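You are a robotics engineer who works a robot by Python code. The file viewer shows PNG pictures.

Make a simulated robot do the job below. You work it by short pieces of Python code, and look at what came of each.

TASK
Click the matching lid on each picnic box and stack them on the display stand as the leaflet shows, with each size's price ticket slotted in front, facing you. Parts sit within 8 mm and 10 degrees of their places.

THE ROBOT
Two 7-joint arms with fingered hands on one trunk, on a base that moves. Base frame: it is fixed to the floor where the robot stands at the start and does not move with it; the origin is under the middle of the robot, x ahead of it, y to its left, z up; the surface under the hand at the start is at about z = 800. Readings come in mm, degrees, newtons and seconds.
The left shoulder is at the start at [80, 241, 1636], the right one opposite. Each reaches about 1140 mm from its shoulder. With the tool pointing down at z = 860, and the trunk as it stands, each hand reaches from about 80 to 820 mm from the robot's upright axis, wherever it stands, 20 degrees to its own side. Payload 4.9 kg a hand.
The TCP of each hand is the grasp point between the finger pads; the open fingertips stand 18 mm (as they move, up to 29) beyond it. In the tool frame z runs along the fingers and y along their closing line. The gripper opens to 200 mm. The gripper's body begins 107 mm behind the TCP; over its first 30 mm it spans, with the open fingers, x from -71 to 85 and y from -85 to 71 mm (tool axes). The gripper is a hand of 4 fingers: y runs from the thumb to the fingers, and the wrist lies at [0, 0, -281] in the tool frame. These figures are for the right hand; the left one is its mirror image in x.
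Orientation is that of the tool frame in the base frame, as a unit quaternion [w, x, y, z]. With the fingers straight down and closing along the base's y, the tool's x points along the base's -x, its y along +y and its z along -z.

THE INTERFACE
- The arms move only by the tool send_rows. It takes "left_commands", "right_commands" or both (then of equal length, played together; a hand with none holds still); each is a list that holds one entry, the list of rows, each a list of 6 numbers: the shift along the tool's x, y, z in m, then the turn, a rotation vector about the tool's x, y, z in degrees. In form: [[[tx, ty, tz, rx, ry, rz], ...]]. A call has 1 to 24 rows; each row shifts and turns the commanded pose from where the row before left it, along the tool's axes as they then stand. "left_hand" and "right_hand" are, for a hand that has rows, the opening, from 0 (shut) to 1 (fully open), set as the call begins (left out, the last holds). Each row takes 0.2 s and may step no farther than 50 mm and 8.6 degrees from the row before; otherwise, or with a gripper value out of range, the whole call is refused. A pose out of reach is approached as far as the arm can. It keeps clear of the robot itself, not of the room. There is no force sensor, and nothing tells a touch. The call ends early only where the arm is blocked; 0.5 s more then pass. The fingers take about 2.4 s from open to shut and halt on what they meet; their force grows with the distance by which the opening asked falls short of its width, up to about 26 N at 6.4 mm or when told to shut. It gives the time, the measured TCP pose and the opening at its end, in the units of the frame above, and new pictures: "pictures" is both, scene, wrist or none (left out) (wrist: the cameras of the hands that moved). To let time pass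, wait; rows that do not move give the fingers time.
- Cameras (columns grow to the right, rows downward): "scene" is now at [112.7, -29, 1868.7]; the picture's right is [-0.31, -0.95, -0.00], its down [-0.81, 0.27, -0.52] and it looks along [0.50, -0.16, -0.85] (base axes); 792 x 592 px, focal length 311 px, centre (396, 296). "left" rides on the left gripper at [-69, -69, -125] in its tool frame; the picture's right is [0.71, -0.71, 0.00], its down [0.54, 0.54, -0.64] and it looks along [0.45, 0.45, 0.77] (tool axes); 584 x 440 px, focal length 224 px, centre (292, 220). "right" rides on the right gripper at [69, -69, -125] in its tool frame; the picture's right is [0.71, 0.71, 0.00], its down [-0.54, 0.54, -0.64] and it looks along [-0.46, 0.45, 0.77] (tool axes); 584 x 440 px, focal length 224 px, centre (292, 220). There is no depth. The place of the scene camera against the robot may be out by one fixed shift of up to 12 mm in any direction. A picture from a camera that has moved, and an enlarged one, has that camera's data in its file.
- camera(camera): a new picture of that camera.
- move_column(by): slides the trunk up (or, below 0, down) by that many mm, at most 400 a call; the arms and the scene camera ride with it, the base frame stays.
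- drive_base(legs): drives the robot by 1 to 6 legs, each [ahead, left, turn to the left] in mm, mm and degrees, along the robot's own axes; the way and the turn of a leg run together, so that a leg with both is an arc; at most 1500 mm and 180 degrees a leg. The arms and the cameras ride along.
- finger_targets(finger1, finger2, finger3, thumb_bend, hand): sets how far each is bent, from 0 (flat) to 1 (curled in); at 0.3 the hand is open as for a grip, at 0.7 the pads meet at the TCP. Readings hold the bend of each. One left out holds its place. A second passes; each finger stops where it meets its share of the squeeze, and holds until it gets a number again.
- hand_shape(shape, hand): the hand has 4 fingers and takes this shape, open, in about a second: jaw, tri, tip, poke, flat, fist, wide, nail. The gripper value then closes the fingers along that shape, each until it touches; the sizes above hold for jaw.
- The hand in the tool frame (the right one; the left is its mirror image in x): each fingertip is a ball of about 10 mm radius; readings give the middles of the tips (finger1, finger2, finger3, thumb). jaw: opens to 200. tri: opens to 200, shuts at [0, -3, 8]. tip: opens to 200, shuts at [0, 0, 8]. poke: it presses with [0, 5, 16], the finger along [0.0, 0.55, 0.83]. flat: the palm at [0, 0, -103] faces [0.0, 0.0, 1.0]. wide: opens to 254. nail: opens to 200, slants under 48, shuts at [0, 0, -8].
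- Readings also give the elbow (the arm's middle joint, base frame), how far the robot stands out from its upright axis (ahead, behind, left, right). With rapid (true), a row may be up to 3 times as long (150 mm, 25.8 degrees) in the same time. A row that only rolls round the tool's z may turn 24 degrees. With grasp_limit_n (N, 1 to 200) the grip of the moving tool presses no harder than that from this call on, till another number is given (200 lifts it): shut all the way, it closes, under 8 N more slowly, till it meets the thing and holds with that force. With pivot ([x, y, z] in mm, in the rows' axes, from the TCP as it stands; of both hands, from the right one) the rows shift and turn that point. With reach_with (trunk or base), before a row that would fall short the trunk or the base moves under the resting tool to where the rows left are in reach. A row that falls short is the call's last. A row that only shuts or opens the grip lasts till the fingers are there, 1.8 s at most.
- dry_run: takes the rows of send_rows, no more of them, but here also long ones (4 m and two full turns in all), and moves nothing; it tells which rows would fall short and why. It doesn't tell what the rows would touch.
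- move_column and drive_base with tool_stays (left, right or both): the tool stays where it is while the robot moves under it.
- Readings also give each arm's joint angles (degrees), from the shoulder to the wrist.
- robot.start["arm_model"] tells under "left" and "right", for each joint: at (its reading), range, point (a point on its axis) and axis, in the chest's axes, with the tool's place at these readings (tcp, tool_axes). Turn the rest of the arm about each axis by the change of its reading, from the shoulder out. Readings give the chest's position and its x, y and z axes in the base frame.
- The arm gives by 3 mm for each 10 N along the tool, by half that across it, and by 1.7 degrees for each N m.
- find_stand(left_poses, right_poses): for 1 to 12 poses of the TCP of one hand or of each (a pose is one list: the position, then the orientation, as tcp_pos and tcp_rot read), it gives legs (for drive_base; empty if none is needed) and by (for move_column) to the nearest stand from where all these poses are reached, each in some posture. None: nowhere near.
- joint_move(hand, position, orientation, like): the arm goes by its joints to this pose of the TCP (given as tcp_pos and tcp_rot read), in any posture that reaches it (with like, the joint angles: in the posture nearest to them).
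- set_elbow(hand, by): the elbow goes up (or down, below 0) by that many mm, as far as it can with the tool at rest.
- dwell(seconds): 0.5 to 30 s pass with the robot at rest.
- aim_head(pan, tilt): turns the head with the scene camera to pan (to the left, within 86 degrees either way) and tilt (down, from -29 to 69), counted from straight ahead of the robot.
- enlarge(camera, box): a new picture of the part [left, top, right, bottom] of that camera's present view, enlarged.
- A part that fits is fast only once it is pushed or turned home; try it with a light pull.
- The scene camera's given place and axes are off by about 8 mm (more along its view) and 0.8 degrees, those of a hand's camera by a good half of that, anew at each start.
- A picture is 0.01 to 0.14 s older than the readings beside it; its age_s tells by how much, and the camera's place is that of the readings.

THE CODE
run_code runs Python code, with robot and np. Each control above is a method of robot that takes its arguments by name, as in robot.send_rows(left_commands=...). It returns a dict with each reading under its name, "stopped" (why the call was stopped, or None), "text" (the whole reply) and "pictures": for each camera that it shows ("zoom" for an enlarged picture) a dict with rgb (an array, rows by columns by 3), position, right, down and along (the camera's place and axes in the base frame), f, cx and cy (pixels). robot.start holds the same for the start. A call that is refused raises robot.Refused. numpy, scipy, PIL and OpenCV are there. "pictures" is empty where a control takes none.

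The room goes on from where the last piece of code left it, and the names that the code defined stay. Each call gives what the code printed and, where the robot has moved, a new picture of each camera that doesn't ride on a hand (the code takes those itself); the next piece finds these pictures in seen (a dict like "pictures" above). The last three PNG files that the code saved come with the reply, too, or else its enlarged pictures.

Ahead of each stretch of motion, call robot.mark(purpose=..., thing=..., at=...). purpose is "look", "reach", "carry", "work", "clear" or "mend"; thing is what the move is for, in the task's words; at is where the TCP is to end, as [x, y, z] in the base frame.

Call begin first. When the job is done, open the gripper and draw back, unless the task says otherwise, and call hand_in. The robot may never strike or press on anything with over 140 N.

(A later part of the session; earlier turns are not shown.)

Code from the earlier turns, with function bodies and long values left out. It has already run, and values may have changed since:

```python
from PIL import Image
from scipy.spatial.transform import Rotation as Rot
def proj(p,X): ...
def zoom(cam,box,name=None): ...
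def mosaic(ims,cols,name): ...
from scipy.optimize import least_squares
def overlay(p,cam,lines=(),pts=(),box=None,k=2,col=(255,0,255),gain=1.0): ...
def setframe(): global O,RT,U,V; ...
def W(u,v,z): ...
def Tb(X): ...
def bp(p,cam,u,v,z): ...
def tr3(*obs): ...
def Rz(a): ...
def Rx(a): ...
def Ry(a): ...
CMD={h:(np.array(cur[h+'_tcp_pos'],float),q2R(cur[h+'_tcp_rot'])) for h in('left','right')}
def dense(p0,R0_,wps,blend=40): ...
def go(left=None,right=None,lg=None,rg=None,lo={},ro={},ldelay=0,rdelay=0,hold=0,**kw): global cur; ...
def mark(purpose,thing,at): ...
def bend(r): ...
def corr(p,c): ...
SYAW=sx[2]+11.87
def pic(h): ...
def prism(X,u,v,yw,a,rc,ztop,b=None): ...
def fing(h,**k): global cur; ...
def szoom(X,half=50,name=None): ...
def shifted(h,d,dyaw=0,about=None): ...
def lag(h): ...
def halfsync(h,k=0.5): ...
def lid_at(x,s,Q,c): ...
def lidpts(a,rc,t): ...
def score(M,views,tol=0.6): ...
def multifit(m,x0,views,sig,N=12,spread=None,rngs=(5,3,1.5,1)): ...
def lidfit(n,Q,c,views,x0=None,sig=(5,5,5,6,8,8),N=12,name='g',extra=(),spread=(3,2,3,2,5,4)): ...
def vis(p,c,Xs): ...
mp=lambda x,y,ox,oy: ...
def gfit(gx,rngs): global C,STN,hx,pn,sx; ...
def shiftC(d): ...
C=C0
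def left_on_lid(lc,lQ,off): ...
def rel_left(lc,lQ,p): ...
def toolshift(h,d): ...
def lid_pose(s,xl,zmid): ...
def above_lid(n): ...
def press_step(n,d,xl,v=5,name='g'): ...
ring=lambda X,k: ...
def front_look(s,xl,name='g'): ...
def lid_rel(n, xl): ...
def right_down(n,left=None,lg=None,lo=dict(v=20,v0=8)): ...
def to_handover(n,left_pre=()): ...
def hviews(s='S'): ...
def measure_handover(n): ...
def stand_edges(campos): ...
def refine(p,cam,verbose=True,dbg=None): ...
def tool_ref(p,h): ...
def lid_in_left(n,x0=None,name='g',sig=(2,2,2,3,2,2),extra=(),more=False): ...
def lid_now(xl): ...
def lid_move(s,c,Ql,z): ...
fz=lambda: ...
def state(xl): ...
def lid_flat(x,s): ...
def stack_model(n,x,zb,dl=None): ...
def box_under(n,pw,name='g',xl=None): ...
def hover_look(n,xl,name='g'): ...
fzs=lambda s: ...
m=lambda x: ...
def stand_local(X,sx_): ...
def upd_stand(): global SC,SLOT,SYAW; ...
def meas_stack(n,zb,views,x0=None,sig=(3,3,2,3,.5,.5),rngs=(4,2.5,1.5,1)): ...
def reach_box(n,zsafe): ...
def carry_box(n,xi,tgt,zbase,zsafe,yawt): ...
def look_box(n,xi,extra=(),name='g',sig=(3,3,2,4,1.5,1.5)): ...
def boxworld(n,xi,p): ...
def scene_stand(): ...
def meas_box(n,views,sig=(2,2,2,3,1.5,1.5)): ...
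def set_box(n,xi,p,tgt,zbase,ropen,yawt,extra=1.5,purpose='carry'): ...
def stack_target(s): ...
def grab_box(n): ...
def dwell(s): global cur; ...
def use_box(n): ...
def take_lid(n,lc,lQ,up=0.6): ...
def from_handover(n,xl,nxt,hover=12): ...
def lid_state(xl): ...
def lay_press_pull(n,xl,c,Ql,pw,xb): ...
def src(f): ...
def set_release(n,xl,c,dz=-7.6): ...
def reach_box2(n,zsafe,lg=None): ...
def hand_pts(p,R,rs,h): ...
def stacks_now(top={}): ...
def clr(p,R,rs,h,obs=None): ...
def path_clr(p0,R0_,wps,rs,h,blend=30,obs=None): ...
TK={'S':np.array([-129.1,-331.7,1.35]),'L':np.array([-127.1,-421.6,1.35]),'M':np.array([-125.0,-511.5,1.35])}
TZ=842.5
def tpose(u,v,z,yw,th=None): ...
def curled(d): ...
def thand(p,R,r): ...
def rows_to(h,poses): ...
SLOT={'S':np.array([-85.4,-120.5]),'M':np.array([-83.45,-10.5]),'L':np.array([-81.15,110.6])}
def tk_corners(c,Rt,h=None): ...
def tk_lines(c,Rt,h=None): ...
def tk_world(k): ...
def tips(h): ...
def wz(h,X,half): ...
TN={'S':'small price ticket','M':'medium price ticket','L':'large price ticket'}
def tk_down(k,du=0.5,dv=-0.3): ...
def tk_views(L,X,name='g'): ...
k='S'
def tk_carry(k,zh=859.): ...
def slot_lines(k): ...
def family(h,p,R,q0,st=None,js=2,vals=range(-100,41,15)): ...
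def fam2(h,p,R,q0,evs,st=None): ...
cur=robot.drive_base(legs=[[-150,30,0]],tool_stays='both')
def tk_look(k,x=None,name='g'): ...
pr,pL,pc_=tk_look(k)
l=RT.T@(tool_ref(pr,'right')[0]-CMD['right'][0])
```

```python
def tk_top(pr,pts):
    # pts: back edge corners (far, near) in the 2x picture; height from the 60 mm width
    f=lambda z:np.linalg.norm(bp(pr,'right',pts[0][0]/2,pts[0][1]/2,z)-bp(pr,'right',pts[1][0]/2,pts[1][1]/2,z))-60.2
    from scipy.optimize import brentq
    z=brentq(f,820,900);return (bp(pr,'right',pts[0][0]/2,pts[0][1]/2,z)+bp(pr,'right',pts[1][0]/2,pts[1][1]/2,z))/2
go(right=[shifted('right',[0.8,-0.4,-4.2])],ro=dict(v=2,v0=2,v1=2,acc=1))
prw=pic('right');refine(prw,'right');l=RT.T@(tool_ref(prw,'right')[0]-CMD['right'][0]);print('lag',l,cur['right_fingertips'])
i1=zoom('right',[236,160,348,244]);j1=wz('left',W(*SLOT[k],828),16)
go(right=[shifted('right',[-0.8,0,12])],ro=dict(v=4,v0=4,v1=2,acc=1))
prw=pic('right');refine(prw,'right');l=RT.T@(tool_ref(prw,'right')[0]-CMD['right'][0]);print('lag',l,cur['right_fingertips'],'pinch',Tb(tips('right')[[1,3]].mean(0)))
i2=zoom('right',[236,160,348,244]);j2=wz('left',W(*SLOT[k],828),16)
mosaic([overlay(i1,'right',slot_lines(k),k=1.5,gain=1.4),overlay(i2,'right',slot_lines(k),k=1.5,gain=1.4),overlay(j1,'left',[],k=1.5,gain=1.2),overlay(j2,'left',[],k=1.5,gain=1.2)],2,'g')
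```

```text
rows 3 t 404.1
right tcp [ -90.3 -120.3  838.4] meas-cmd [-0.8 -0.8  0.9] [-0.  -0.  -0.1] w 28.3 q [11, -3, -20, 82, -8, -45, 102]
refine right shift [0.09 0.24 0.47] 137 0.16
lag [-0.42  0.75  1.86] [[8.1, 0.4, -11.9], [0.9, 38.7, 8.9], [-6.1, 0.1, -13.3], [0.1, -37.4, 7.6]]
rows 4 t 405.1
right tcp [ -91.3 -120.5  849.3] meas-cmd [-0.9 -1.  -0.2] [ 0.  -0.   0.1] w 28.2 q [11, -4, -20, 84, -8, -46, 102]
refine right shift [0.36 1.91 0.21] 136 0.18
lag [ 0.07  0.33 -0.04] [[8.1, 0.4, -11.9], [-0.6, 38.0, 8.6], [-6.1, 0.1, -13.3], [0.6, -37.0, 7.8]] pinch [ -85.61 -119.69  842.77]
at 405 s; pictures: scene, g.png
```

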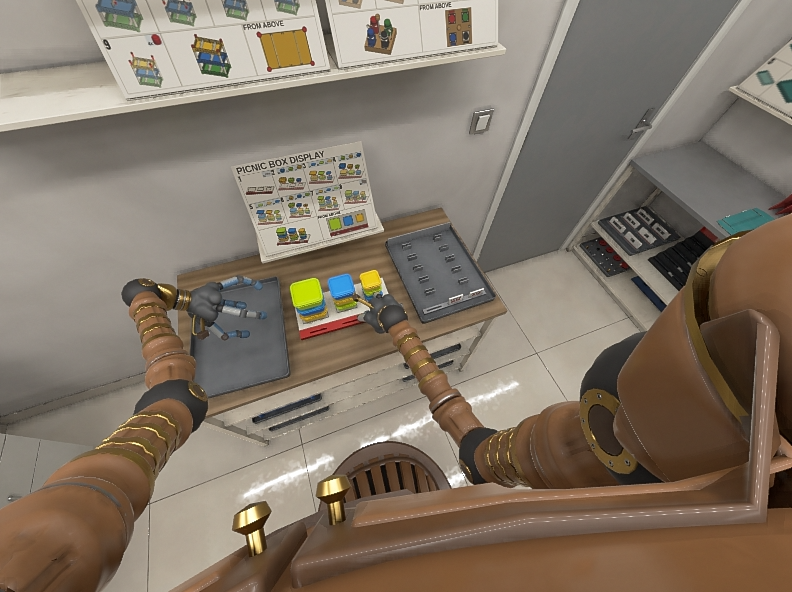

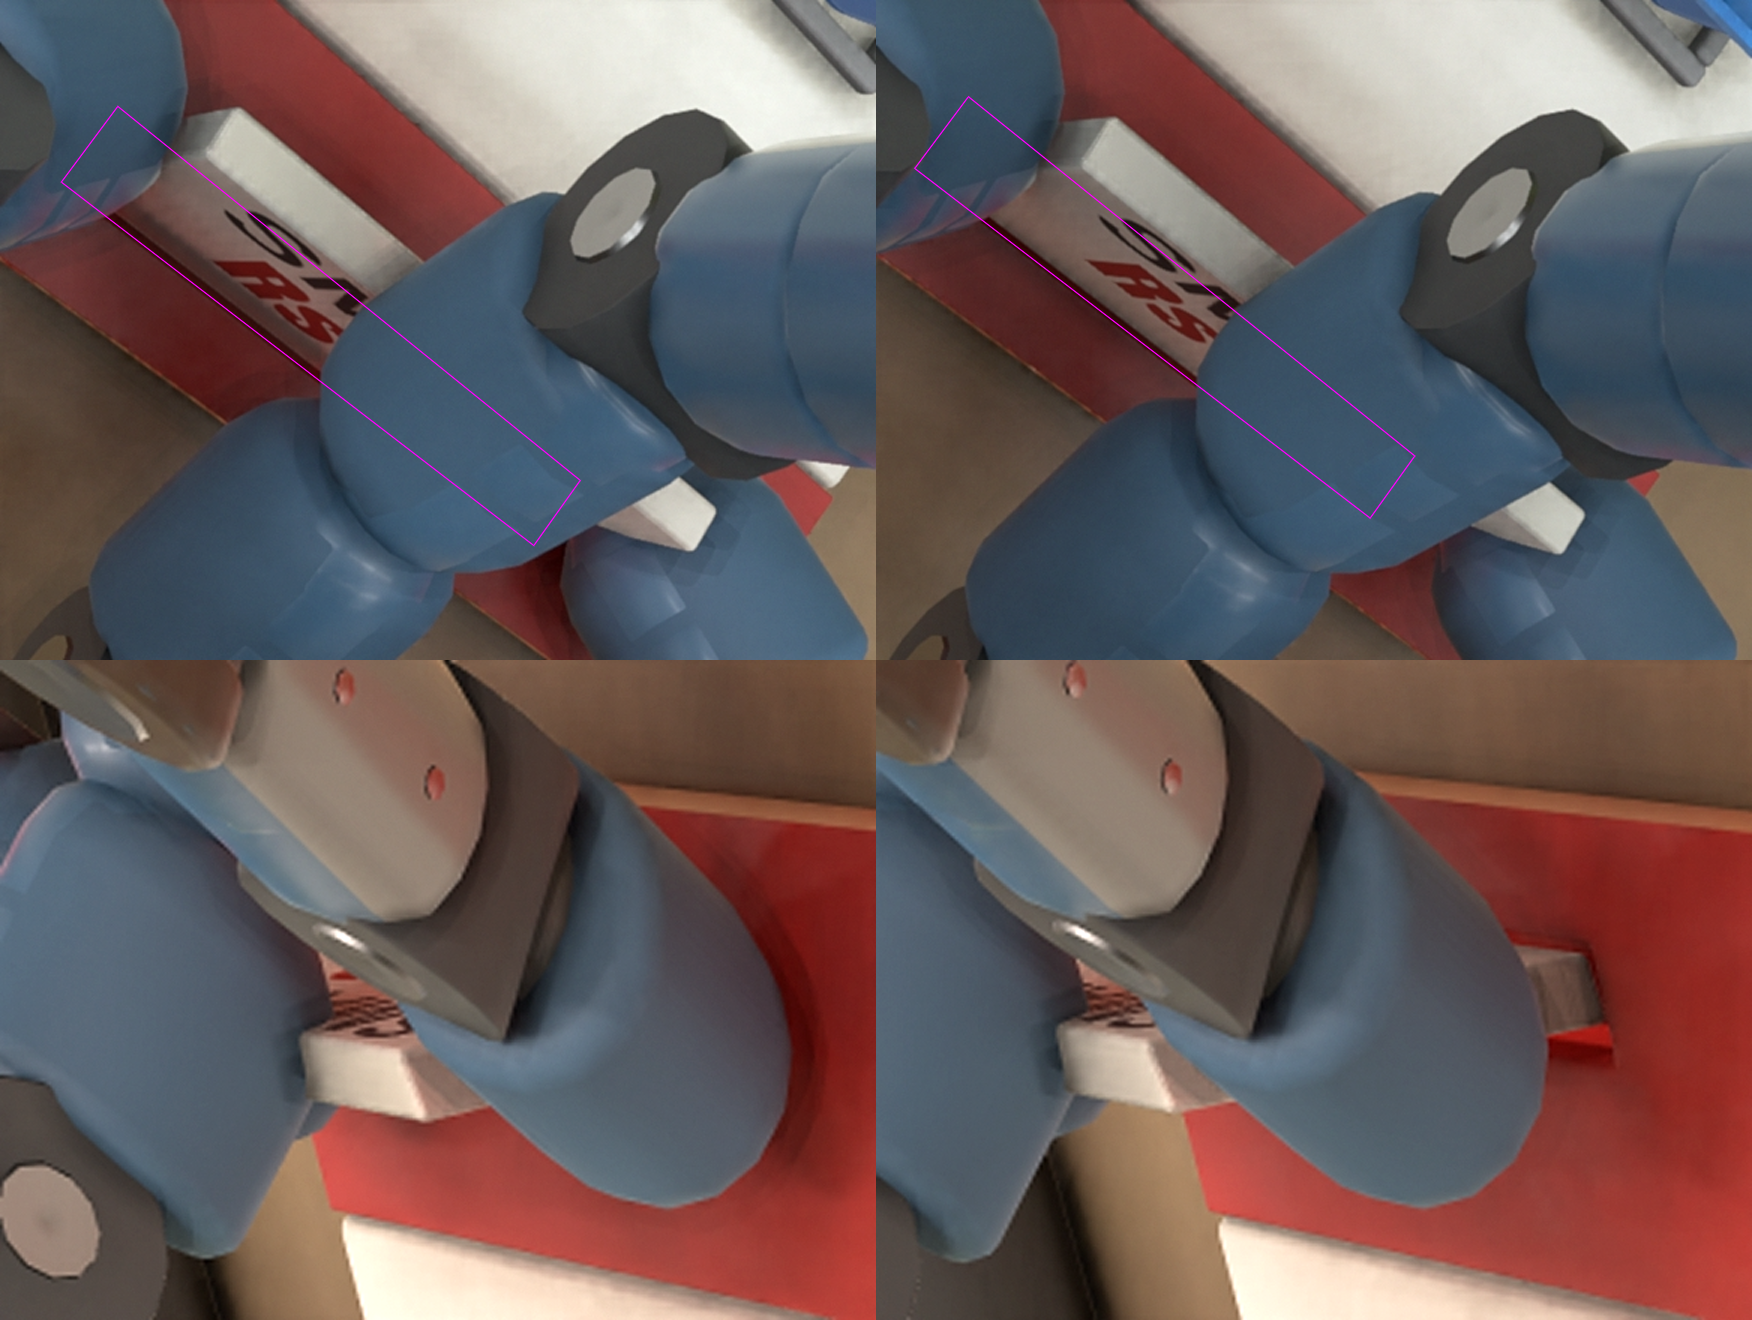

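```python
TH_=40.
def tk_fit(obs,x0,lines=()):
    # obs: (pic,cam,corner index,px,py); lines: (pic,cam,i,j,px,py) point on the edge i-j ; corners 0-3 top (front-right,back-right,back-left,front-left), 4-7 bottom
    def model(x): return W(*x[:3]),RT@Rz(x[3])@Rx(x[4])@Ry(x[5])
    def f(x):
        P=tk_corners(*model(x));out=[]
        for p_,cam,i,a,b in obs:
            q=corr(p_,C[cam]);mm=((P[i]-q['position'])@q['along'])/q['f'];out+=list((proj(q,P[i])[0]-[a,b])*mm)
        for p_,cam,i,j,a,b in lines:
            q=corr(p_,C[cam]);mm=((P[i]-q['position'])@q['along'])/q['f'];A,B=proj(q,P[[i,j]]);d=(B-A)/np.linalg.norm(B-A);out.append((d[0]*(b-A[1])-d[1]*(a-A[0]))*mm)
        return np.r_[out,(x-x0)/[8,8,8,6,3,15]*.3]
    s_=least_squares(f,np.array(x0,float));c_,R_=model(s_.x);print('top',s_.x.round(2),'bottom',Tb(c_-TH_*R_[:,2]).round(2),'res',np.abs(s_.fun[:-6]).max().round(2));return s_.x,c_,R_
pLw=zoom('left',[150,10,350,160]);refine(pLw,'left')
r_=lambda a,b:((a-876)/1.5,b/1.5);l_=lambda a,b:((a-876)/1.5,(b-660)/1.5)
x,c_,R_=tk_fit([(i2,'right',2,*r_(1115,114)),(i2,'right',3,*r_(1081,162)),(i2,'right',1,*r_(1587,513)),(i2,'right',0,*r_(1561,556)),(j2,'left',2,*l_(1173,1113)),(j2,'left',1,*l_(1065,1093)),(j2,'left',0,*l_(1057,1028))],[-82,-120,855,-1,0,7],[(j2,'left',2,6,*l_(1600,1026)),(j2,'left',3,7,*l_(1583,950))])
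L=tk_lines(c_,R_)+slot_lines(k)
mosaic([overlay(i2,'right',L,k=1.5,gain=1.4),overlay(j2,'left',L,k=1.5,gain=1.2)],2,'g')
```

```text
refine left shift [ 0.09 -0.21  0.93] 276 0.24
top [ -80.19 -124.33  848.38    1.49    9.86    8.15] bottom [ -86.04 -117.7   809.37] res 3.97
at 405 s; pictures: g.png
```

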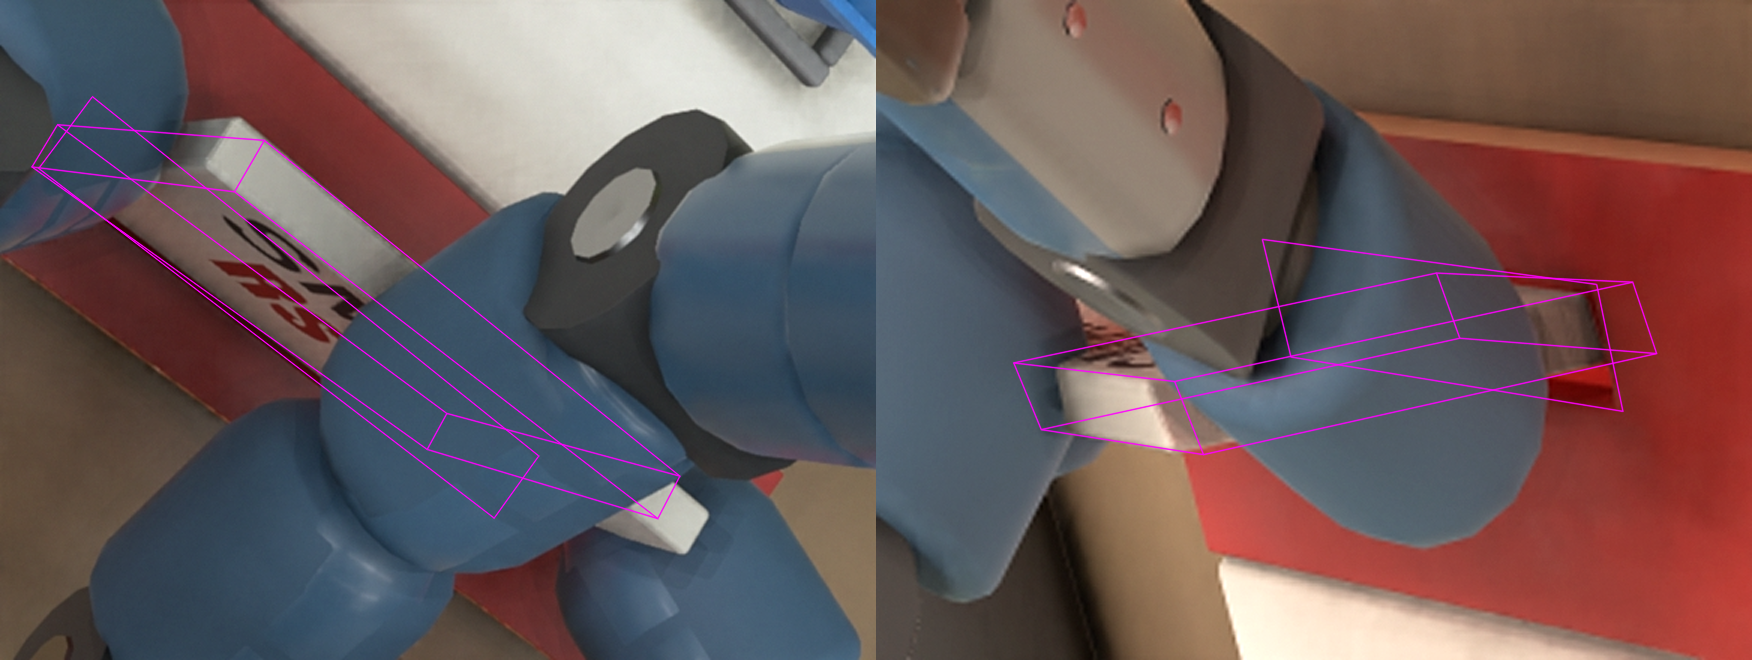

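```python
x,c_,R_=tk_fit([(i2,'right',2,*r_(1115,114)),(i2,'right',3,*r_(1081,162)),(i2,'right',1,*r_(1587,513)),(i2,'right',0,*r_(1561,556)),(j2,'left',2,*l_(1173,1113))],[-82,-120,855,-1,0,7],[(j2,'left',2,6,*l_(1600,1026)),(j2,'left',3,7,*l_(1583,950)),(j2,'left',1,2,*l_(1065,1093)),(j2,'left',0,3,*l_(1057,1028))])
L=tk_lines(c_,R_)+slot_lines(k)
mosaic([overlay(i2,'right',L,k=1.5,gain=1.4),overlay(j2,'left',L,k=1.5,gain=1.2)],2,'g')
```

```text
top [ -81.74 -120.36  856.98   -0.93    1.63    7.3 ] bottom [ -86.8  -119.15  817.32] res 0.27
at 405 s; pictures: g.png
```

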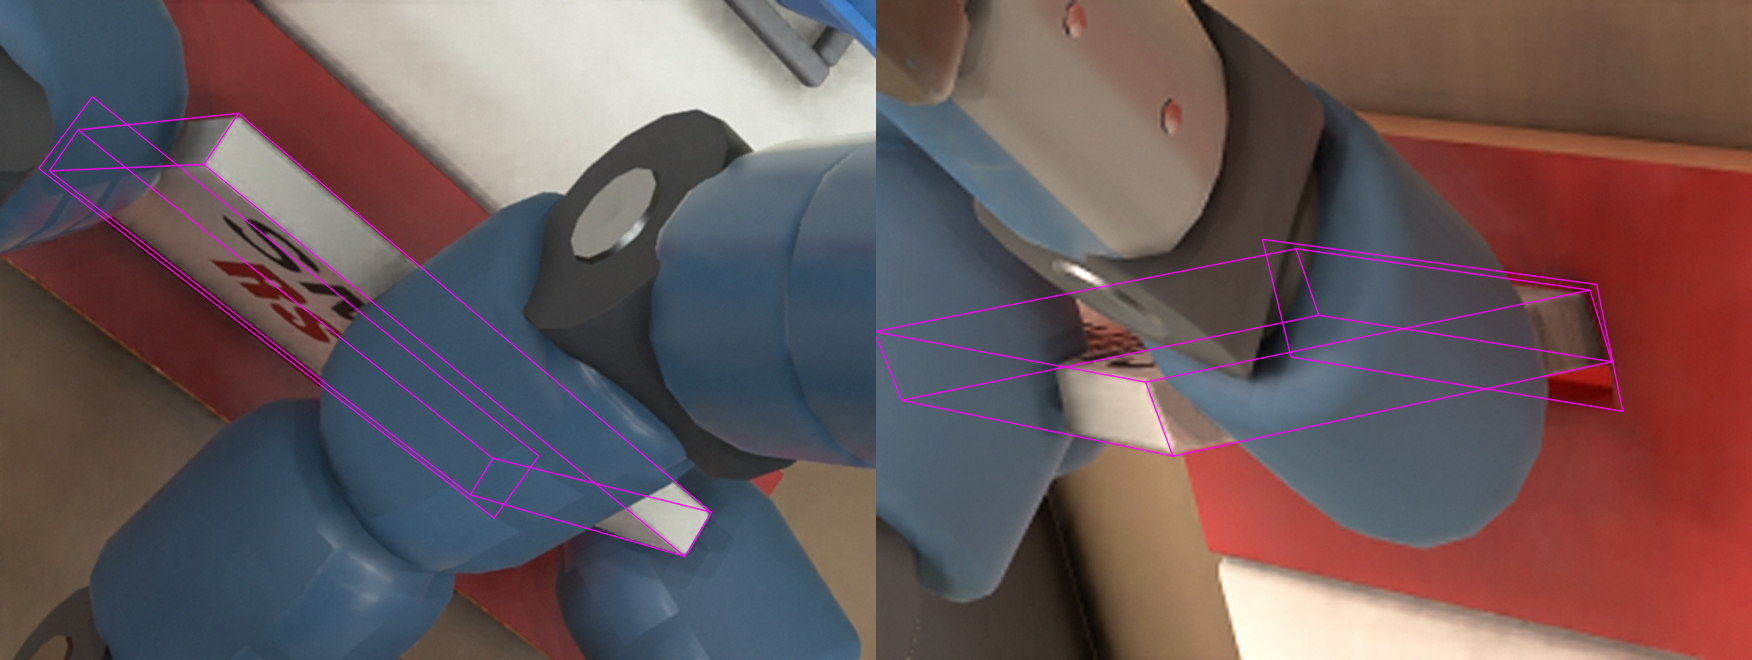

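```python
def tk_goal(k,c_,R_,t,R,zb):
    dR=RT@Rz(SYAW)@R_.T;b=c_-TH_*R_[:,2];return W(*SLOT[k],zb)+dR@(t-b),dR@R
t,R=tool_ref(i2,'right');CMD['right']=(t,R)
A=tk_goal(k,c_,R_,t,R,817.5);B=tk_goal(k,c_,R_,t,R,813.5);G=tk_goal(k,c_,R_,t,R,806.2)
mark('mend',TN[k],G[0]);print(Tb(G[0]),{a:round(X[:,2].min()-12,1) for a,X in thand(*G,38).items()})
go(right=[A,B],ro=dict(v=10,v0=8,v1=3,acc=3,blend=2))
pLw=zoom('left',[150,10,350,160]);refine(pLw,'left');prw=pic('right');refine(prw,'right')
i3=zoom('right',[236,160,348,244]);j3=wz('left',W(*SLOT[k],828),16);t2,R2=tool_ref(i3,'right');print('lag',RT.T@(t2-CMD['right'][0]))
c3=t2+R2@R.T@(c_-t);R3=R2@R.T@R_;print('bottom',Tb(c3-TH_*R3[:,2]),Rot.from_matrix(RT.T@R3).as_euler('zxy',degrees=True))
L=tk_lines(c3,R3)+slot_lines(k)
mosaic([overlay(i3,'right',L,k=1.5,gain=1.4),overlay(j3,'left',L,k=1.5,gain=1.2)],2,'g')
```

```text
[ -92.92 -119.45  837.66] {'f2': np.float64(820.8), 'th': np.float64(818.6), 'far': np.float64(842.6), 'near': np.float64(821.4), 'cam': np.float64(962.6), 'palm': np.float64(964.9)}
rows 7 t 407.0
right tcp [ -94.7 -120.2  844.8] meas-cmd [-1.8 -0.7 -0.2] [0.1 0.  0. ] w 28.6 q [11, -6, -20, 83, -15, -36, 106]
refine left shift [ 0.1  -0.17  0.89] 274 0.23
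refine right shift [0.46 0.63 0.55] 143 0.15
lag [-0.73  0.38 -0.34]
bottom [ -86.12 -120.04  813.16] [-1.1   0.16 -0.01]
at 407 s; pictures: scene, g.png
```

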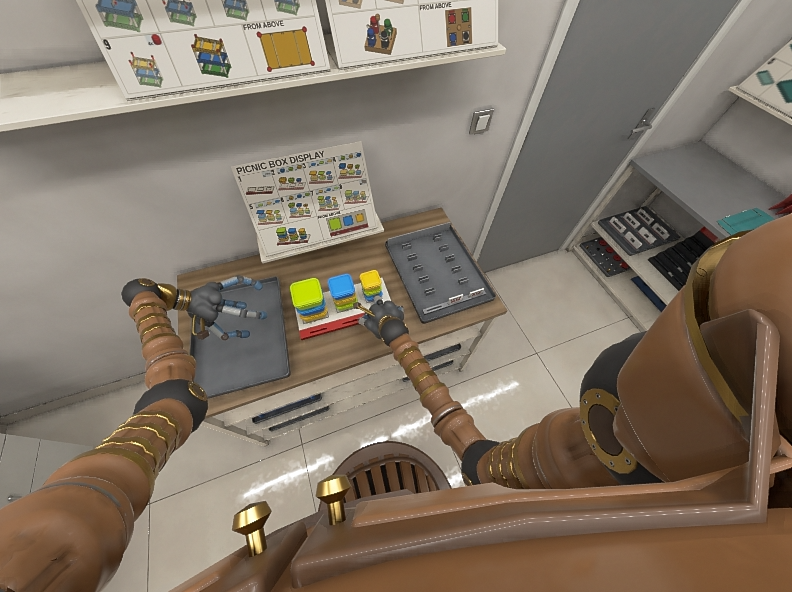

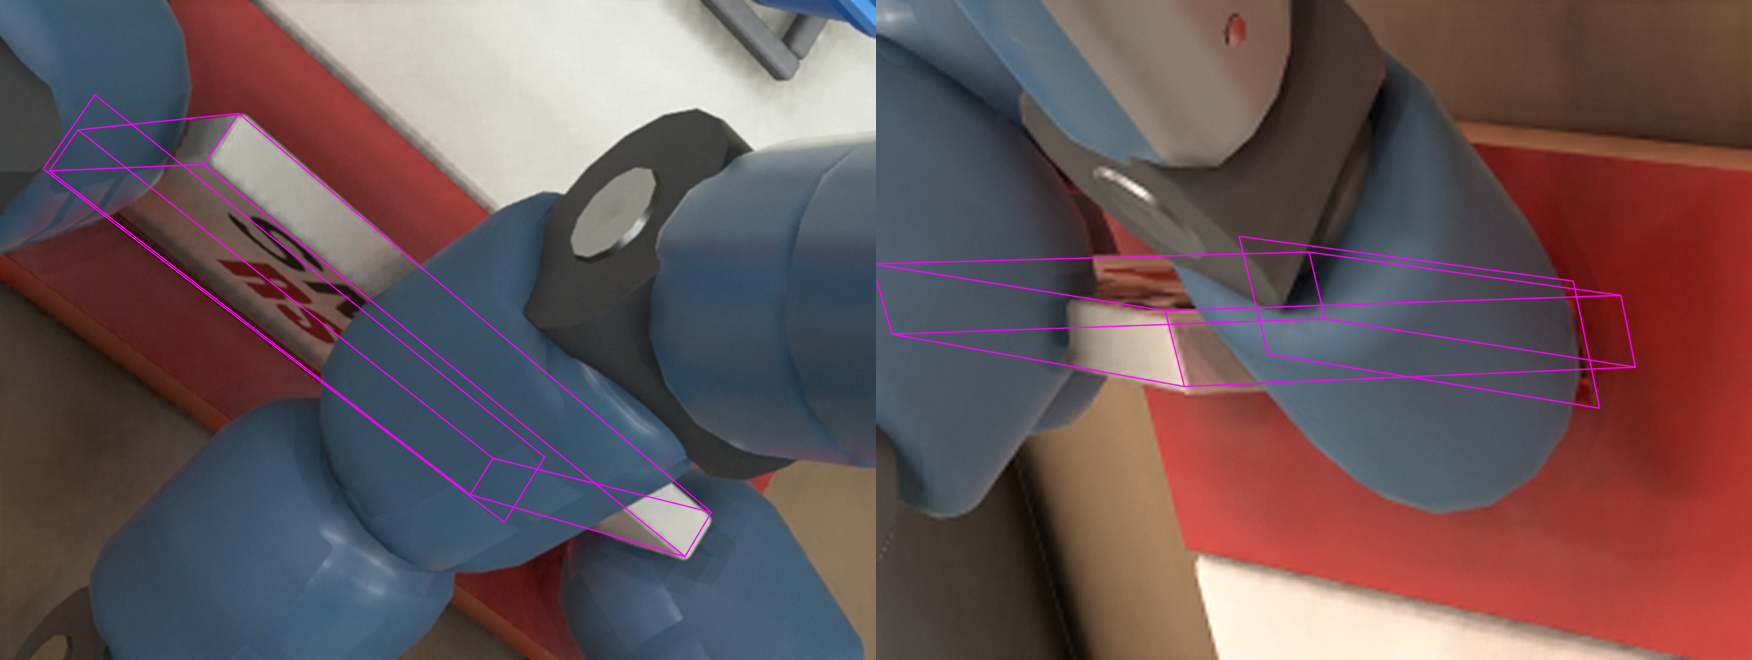

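```python
mark('carry',TN[k],G[0])
go(right=[shifted('right',[0.4,-0.2,-7.0])],ro=dict(v=3,v0=3,v1=2,acc=1))
mark('clear',TN[k],CMD['right'][0]+[0,0,45])
fing('right',finger2=bend(42.5),thumb=bend(42.5))
def tk_next(k,j,hover=32):
    p0,R0_=CMD['right'];P=tpose(TK[j][0]+.5,TK[j][1],TZ-7+hover,TK[j][2])
    w=[shifted('right',[-3,0,28]),tpose(SLOT[k][0]-14,SLOT[k][1]-25,893,0),tpose(TK[j][0]+4,TK[j][1]+20,893,TK[j][2]),P]
    at,T=dense(p0,R0_,w,22);ob=stacks_now()
    print('clearance',min(float(prism(np.vstack(list(thand(*at(t),44).values())),*o).min()-12) for t in np.linspace(0,T,40) for o in ob.values()))
    mark('reach',TN[j],tpose(*TK[j][:2],TZ-7,TK[j][2])[0])
    go(right=w,ro=dict(v=42,v0=7,acc=9,v1=7,blend=22));print(cur['right_fingertips'])
tk_next('S','L');k='L'
pLw=zoom('left',[150,10,350,160]);refine(pLw,'left')
pL=wz('left',W(*SLOT['S'],828),16)
pr=wz('right',W(*TK[k][:2],838),45)
L=sum([tk_lines(*tk_world(j),h=29.5) for j in 'LM'],[])
Image.fromarray(overlay(pr,'right',L,k=2,gain=1.8)).save('g.png')
Image.fromarray(overlay(pL,'left',tk_lines(W(*SLOT['S'],846.2),RT@Rz(SYAW))+slot_lines('S'),k=2,gain=1.2)).save('g0.png')
print([Tb(x).round(1) for x in tips('right')])
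```

```text
rows 3 t 408.1
right tcp [ -92.2 -120.   838.5] meas-cmd [ 0.3 -0.3  0.5] [ 0.2 -0.1  0.1] w 28.5 q [11, -6, -21, 82, -15, -35, 107]
right bend [0.76, 0.56, 0.77, 0.57] tips [[8.1, 0.4, -11.9], [0.3, 43.8, 8.4], [-6.1, 0.1, -13.3], [-0.3, -40.6, 7.2]] w 30.2 None
clearance 37.92603908998067
rows 13 t 413.2
right tcp [-133.4 -421.8  871.1] meas-cmd [-1.  -0.1 -3. ] [ 0.1 -0.2  0.1] w 34.5 q [25, -1, 6, 85, 24, -56, 47]
[[8.1, 0.4, -11.9], [0.0, 44.5, 8.1], [-6.1, 0.1, -13.3], [0.1, -44.8, 8.4]]
refine left shift [ 0.13 -0.36  0.9 ] 269 0.21
[array([-133.4, -421.3,  887. ]), array([-127.4, -465.2,  865.9]), array([-145.8, -421.3,  880. ]), array([-129.4, -376. ,  865.9])]
at 413 s; pictures: scene, g.png, g0.png
```

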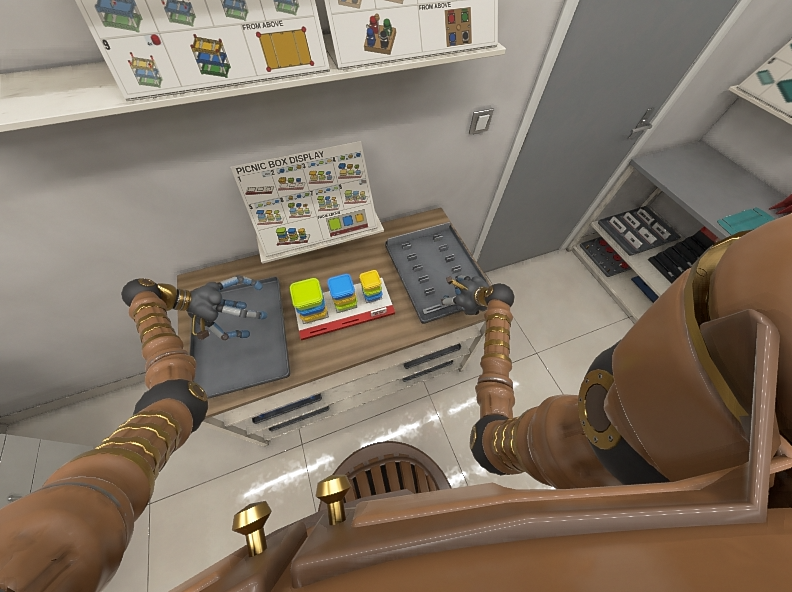

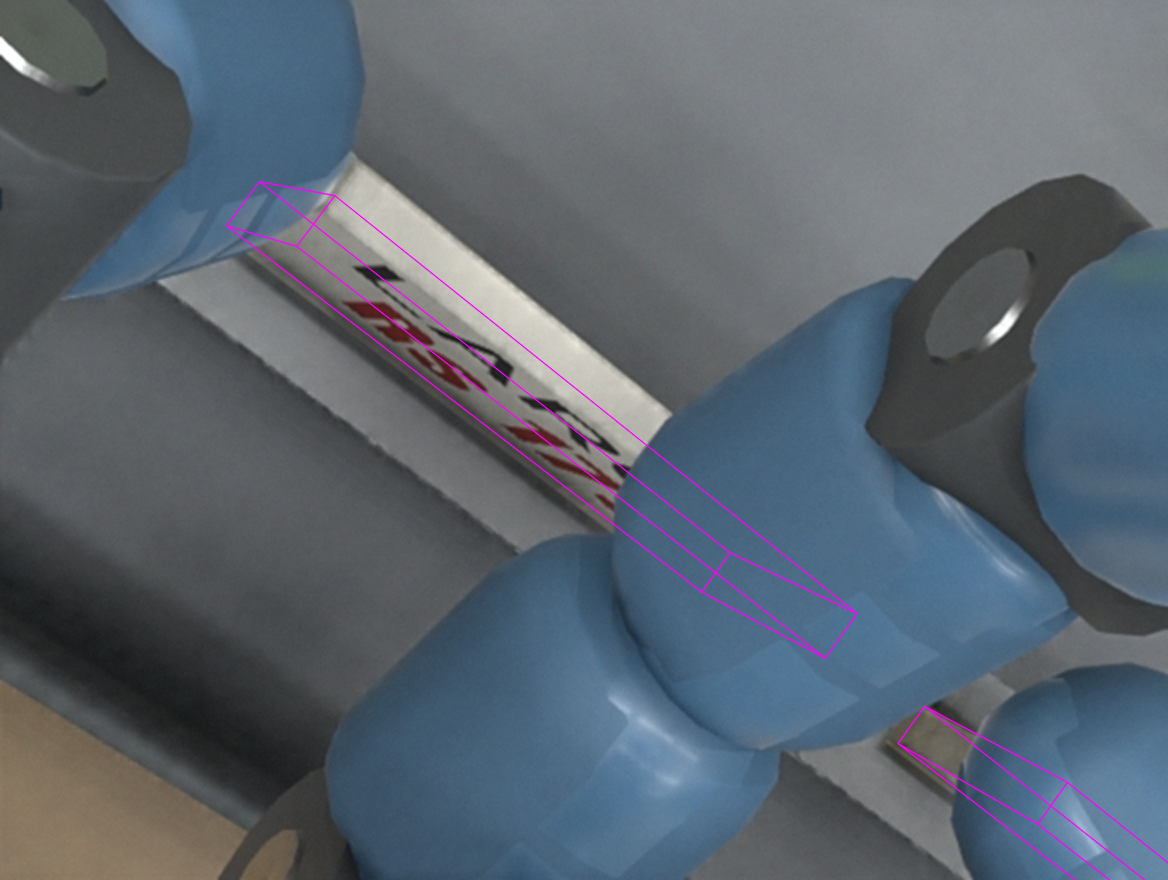

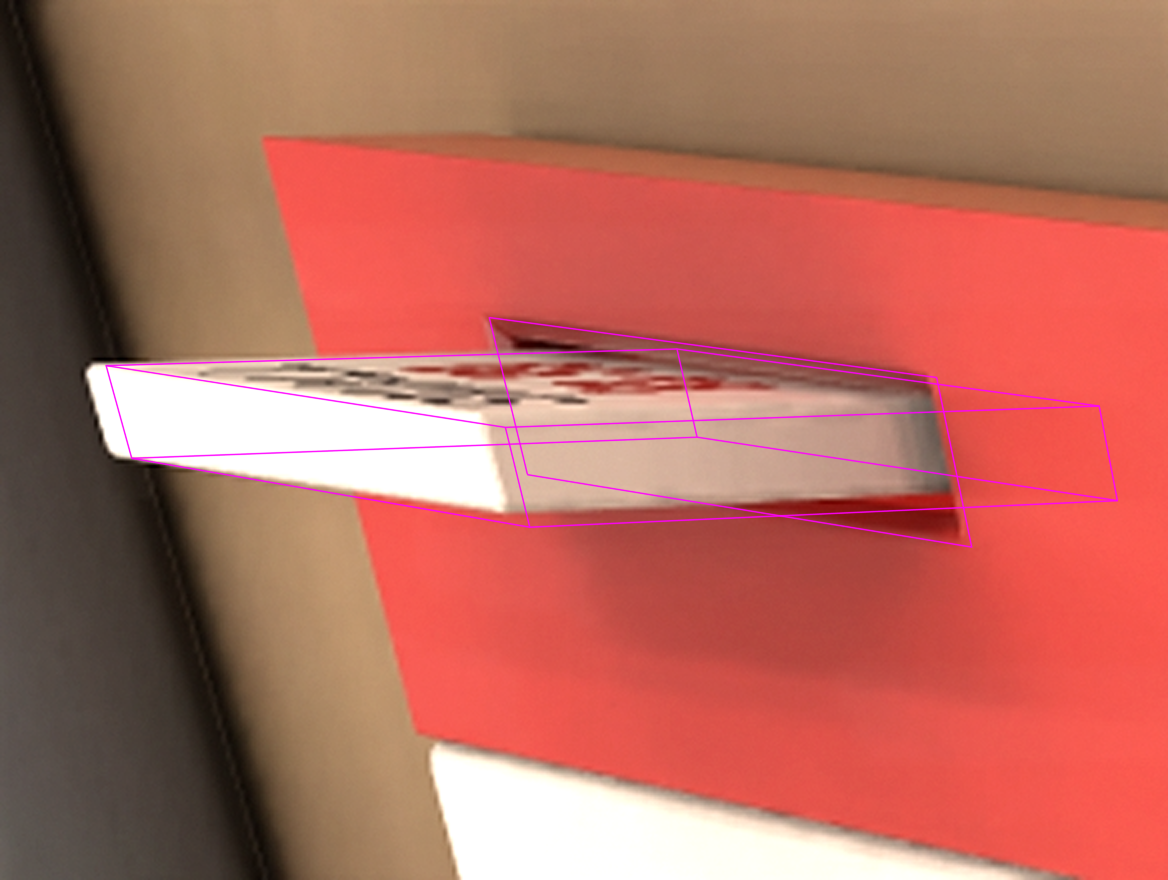

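```python
pL=wz('left',W(*TK[k][:2],835),14)
Image.fromarray(overlay(pL,'left',L,k=2,gain=1.3)).save('g0.png')
h_=lambda a,b:(a/2,b/2)
x,c_,R_=tk_fit([(pr,'right',2,*h_(356,160))],[-124.3,-421.6,842.3,1.35,0,6],[(pr,'right',1,2,*h_(669,414)),(pr,'right',0,3,*h_(330,213)),(pr,'right',0,3,*h_(632,456))])
for z in (842.5,):
    print(bp(pr,'right',356/2,160/2,z),bp(pr,'right',669/2,414/2,z),bp(pr,'right',330/2,213/2,z),bp(pr,'right',632/2,456/2,z))
print(bp(pr,'right',250/2,252/2,812.5),bp(pr,'right',612/2,522/2,812.5))
```

```text
top [-124.69 -421.62  840.9     1.2    -0.16   10.96] bottom [-132.29 -421.88  801.63] res 0.1
[-123.27 -391.13  842.5 ] [-122.41 -425.11  842.5 ] [-127.81 -392.09  842.5 ] [-127.23 -424.75  842.5 ]
[-131.98 -394.84  812.5 ] [-130.28 -439.24  812.5 ]
at 413 s; pictures: g0.png
```

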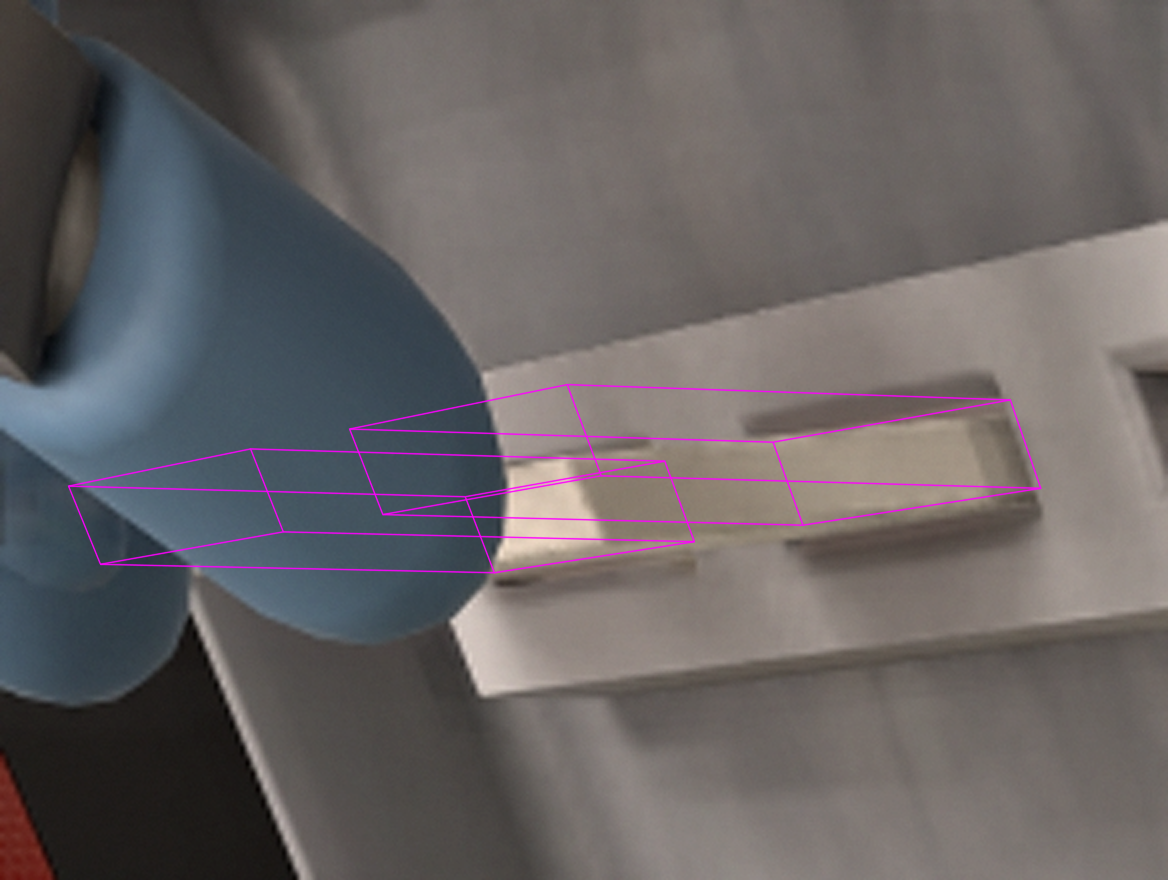

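```python
lean=6.7;thg=31.5
P=tpose(-125.2,-421.3+1.6,TZ-7.5,1.35,thg);mark('reach',TN[k],P[0])
halfsync('right',.5)
go(right=[(P[0]+[0,0,17],P[1]),P],ro=dict(v=12,v0=9,v1=4,acc=4,blend=6));l=lag('right');print('lag',l,[Tb(x).round(1) for x in tips('right')])
assert l[2]<2.5
fing('right',finger2=bend(36.5),thumb=bend(34.5))
i1=zoom('right',[236,160,348,244]);j1=wz('left',W(*TK[k][:2],835),18)
L=tk_lines(W(-124.6,-421.3,TZ),RT@Rz(1.35)@Ry(lean))+tk_lines(*tk_world('M'),h=29.5)
mosaic([overlay(i1,'right',L,k=1.6,gain=1.7),overlay(j1,'left',L,k=1.6,gain=1.2)],2,'g');print([Tb(x).round(1) for x in tips('right')])
```

```text
rows 5 t 414.7
right tcp [-128.7 -418.4  843.9] meas-cmd [0.7 1.4 2.1] [-0.6 -0.6  0.1] w 34.5 q [24, 2, 6, 79, 21, -55, 48]
lag [1.63 1.64 2.21] [array([-127.2, -418.5,  858.5]), array([-122. , -460.5,  839.5]), array([-140. , -418.6,  852.1]), array([-124.4, -373.5,  836.4])]
right bend [0.76, 0.58, 0.77, 0.59] tips [[8.1, 0.4, -11.9], [-3.3, 38.7, 8.5], [-6.1, 0.1, -13.3], [0.0, -35.6, 8.4]] w 26.7 None
[array([-128.5, -421.1,  855.4]), array([-126.3, -459.3,  832. ]), array([-141.3, -421.2,  849.1]), array([-125.7, -385. ,  834. ])]
at 416 s; pictures: scene, g.png
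```

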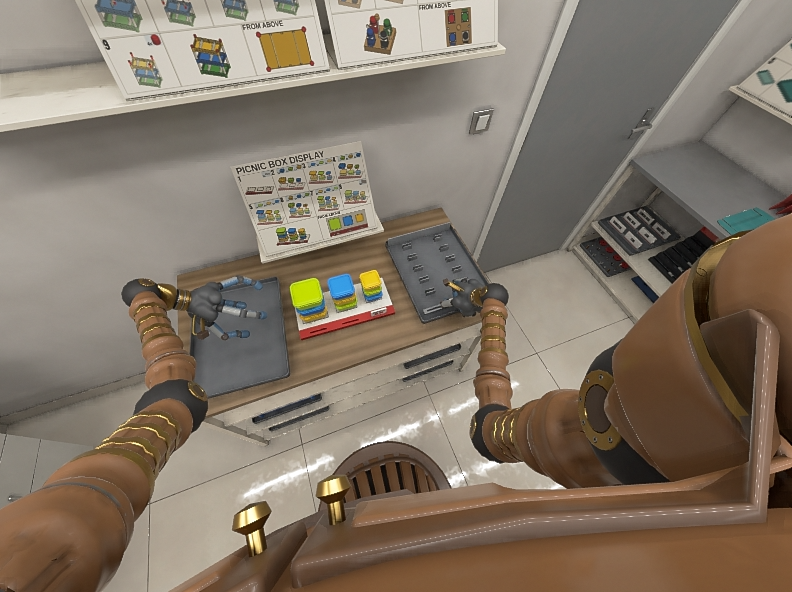

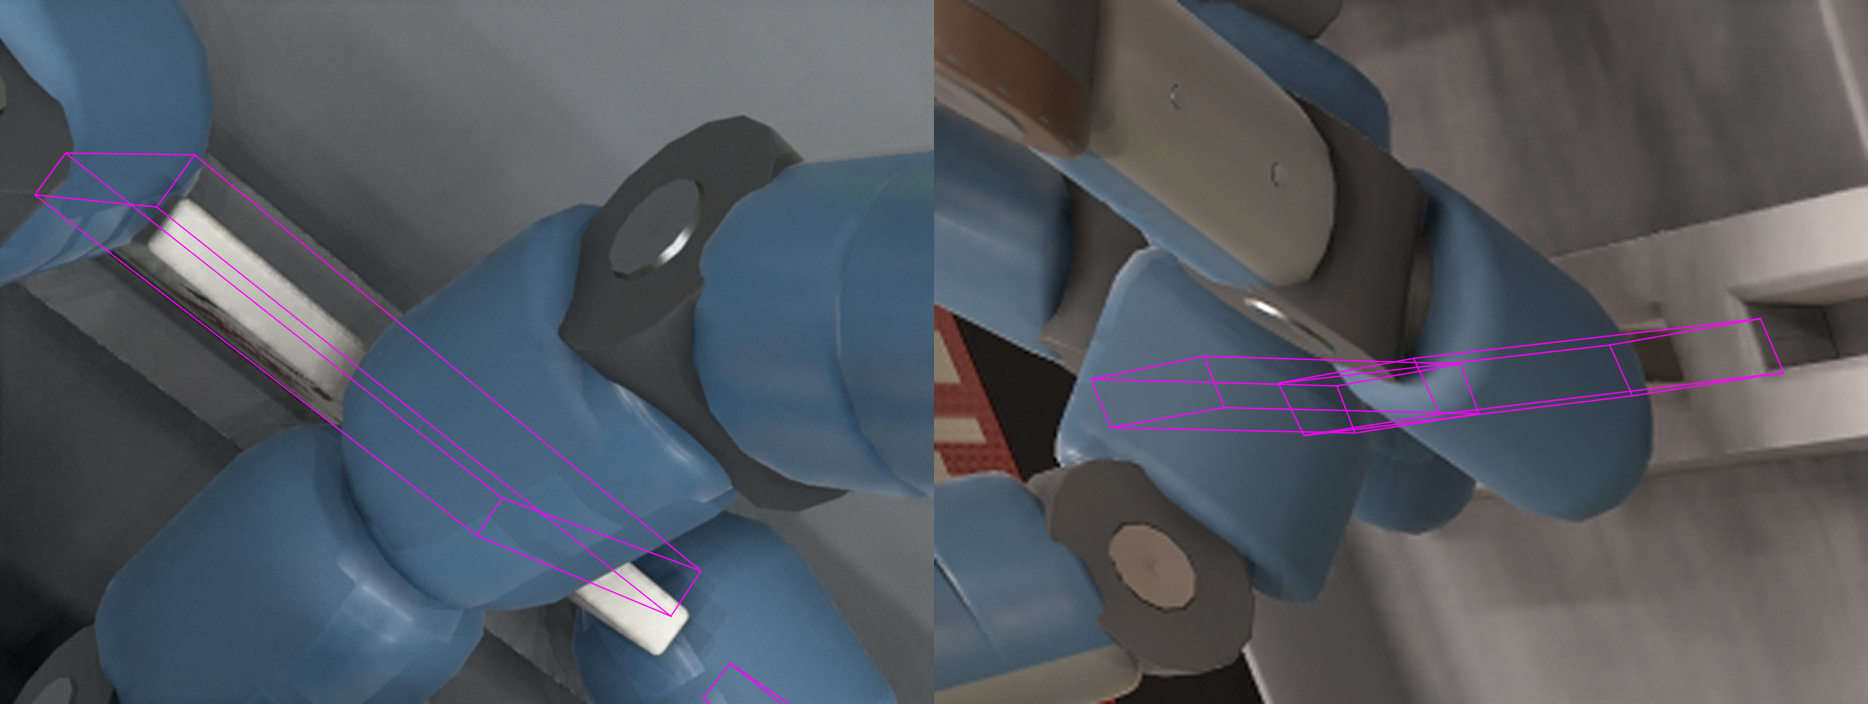

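```python
prw=pic('right');Image.fromarray(overlay(prw,'right',[],k=2,gain=1.7)).save('g.png')
t,R=tool_ref(prw,'right');q=corr(prw,C['right'])
def on_y(a,b,y):
    d=q['along']+q['right']*(a/2-q['cx'])/q['f']+q['down']*(b/2-q['cy'])/q['f'];o=R.T@(q['position']-t);d=R.T@d;return (o+d*(y-o[1])/d[1]).round(1)
for y in(-9,-11,-13): print(y,'PIP',on_y(740,368,y),'DIP',on_y(627,378,y),'thumb PIP',)
ps=szoom(W(*TK['M'][:2],830),16,'g0')
```

```text
-9 PIP [ 61.3  -9.  -44.1] DIP [ 33.   -9.  -16.4] thumb PIP
-11 PIP [ 61.7 -11.  -46.9] DIP [ 34.5 -11.  -20.3] thumb PIP
-13 PIP [ 62.1 -13.  -49.7] DIP [ 35.9 -13.  -24.1] thumb PIP
at 416 s; pictures: g.png, g0.png
```

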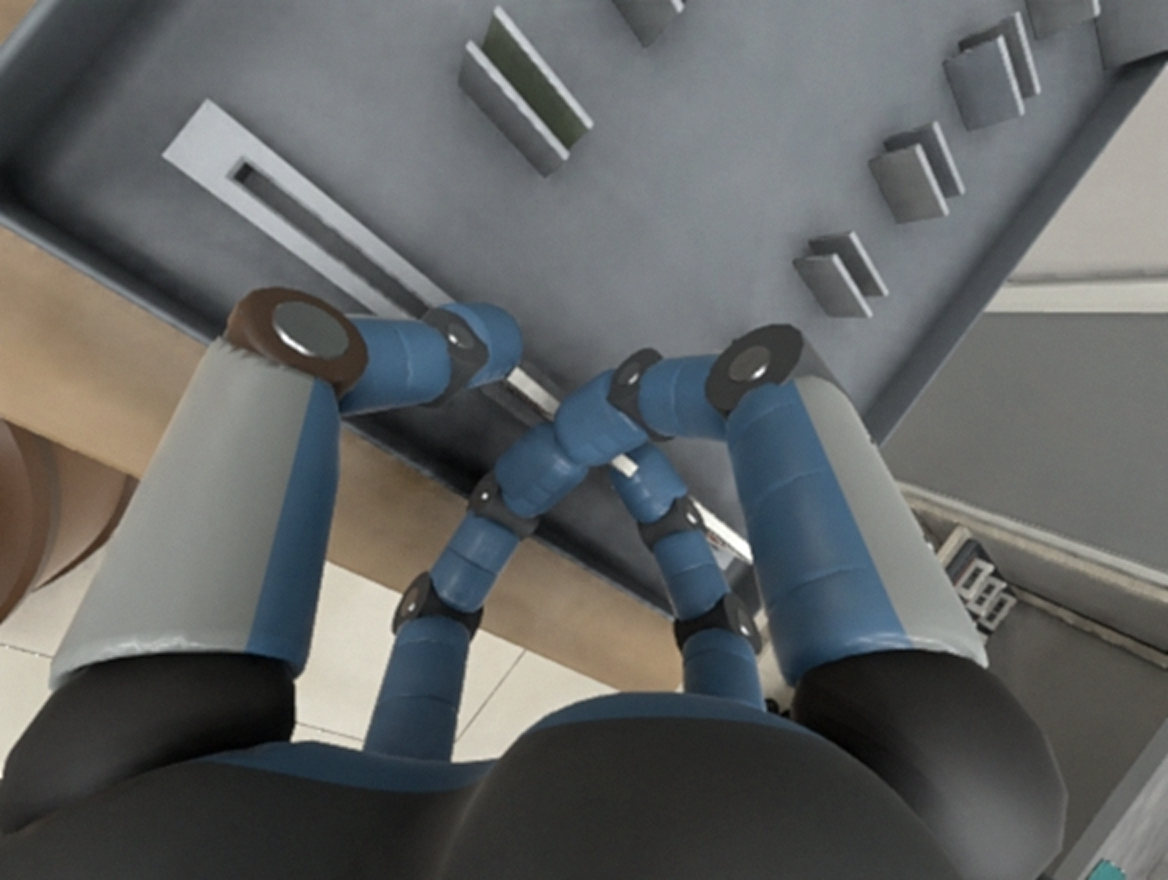

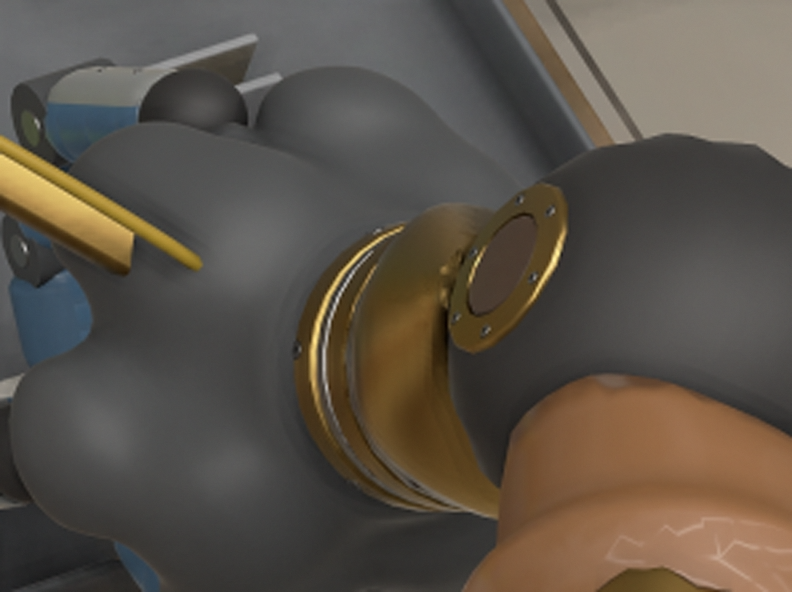

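```python
def tk_carry(k,zh=859.,th=35,du=0):
    p0,R0_=CMD['right'];su,sv=SLOT[k];P=tpose(su+du,sv,zh,SYAW,th);t0=Tb(p0+8*R0_[:,2]);mark('carry',TN[k],tpose(su,sv,838,SYAW,th)[0])
    w=[(p0+[0,0,22],R0_),(p0+[0,0,58],R0_),tpose(-112,-230,900,0,th),tpose(su-12,sv-14,893,SYAW,th),P]
    at,T=dense(p0,R0_,w,22);ob=stacks_now()
    cl=min(float(prism(np.vstack(list(thand(*at(t),38).values())),*o).min()-12) for t in np.linspace(0,T,80) for o in ob.values());print('clearance',cl);assert cl>7
    go(right=w,ro=dict(v=40,v0=5,acc=7,v1=6,blend=22));print(cur['right_fingertips'])
def tk_look2(k):
    pLw=zoom('left',[150,10,350,160]);refine(pLw,'left');prw=pic('right');refine(prw,'right')
    i=zoom('right',[236,160,348,244]);j=wz('left',W(*SLOT[k],833),{'S':16,'M':21,'L':30}[k]);print('pinch',Tb(tips('right')[[1,3]].mean(0)),'lag',RT.T@(tool_ref(i,'right')[0]-CMD['right'][0]))
    return i,j
def tk_show(i,j,L):
    Image.fromarray(overlay(i,'right',L,k=2,gain=1.4)).save('g.png');Image.fromarray(overlay(j,'left',L,k=2,gain=1.1)).save('g0.png')
tk_carry(k,859,36,du=-1)
i2,j2=tk_look2(k);tk_show(i2,j2,slot_lines(k))
```

```text
clearance 11.786510280509873
rows 21 t 421.1
right tcp [-87.5 110.6 866.6] meas-cmd [-0.7 -0.   1.1] [ 0.4 -0.2  0.2] w 23.3 q [-8, 9, -35, 73, -23, -55, 142]
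[[8.1, 0.4, -11.9], [-6.4, 41.7, 9.0], [-6.1, 0.1, -13.3], [-0.5, -31.6, 7.0]]
refine left shift [-0.1   0.21  0.85] 210 0.2
refine right shift [ 0.18  1.03 -0.01] 152 0.11
pinch [-84.35 106.37 858.4 ] lag [0.63 0.72 1.45]
at 421 s; pictures: scene, g.png, g0.png
```

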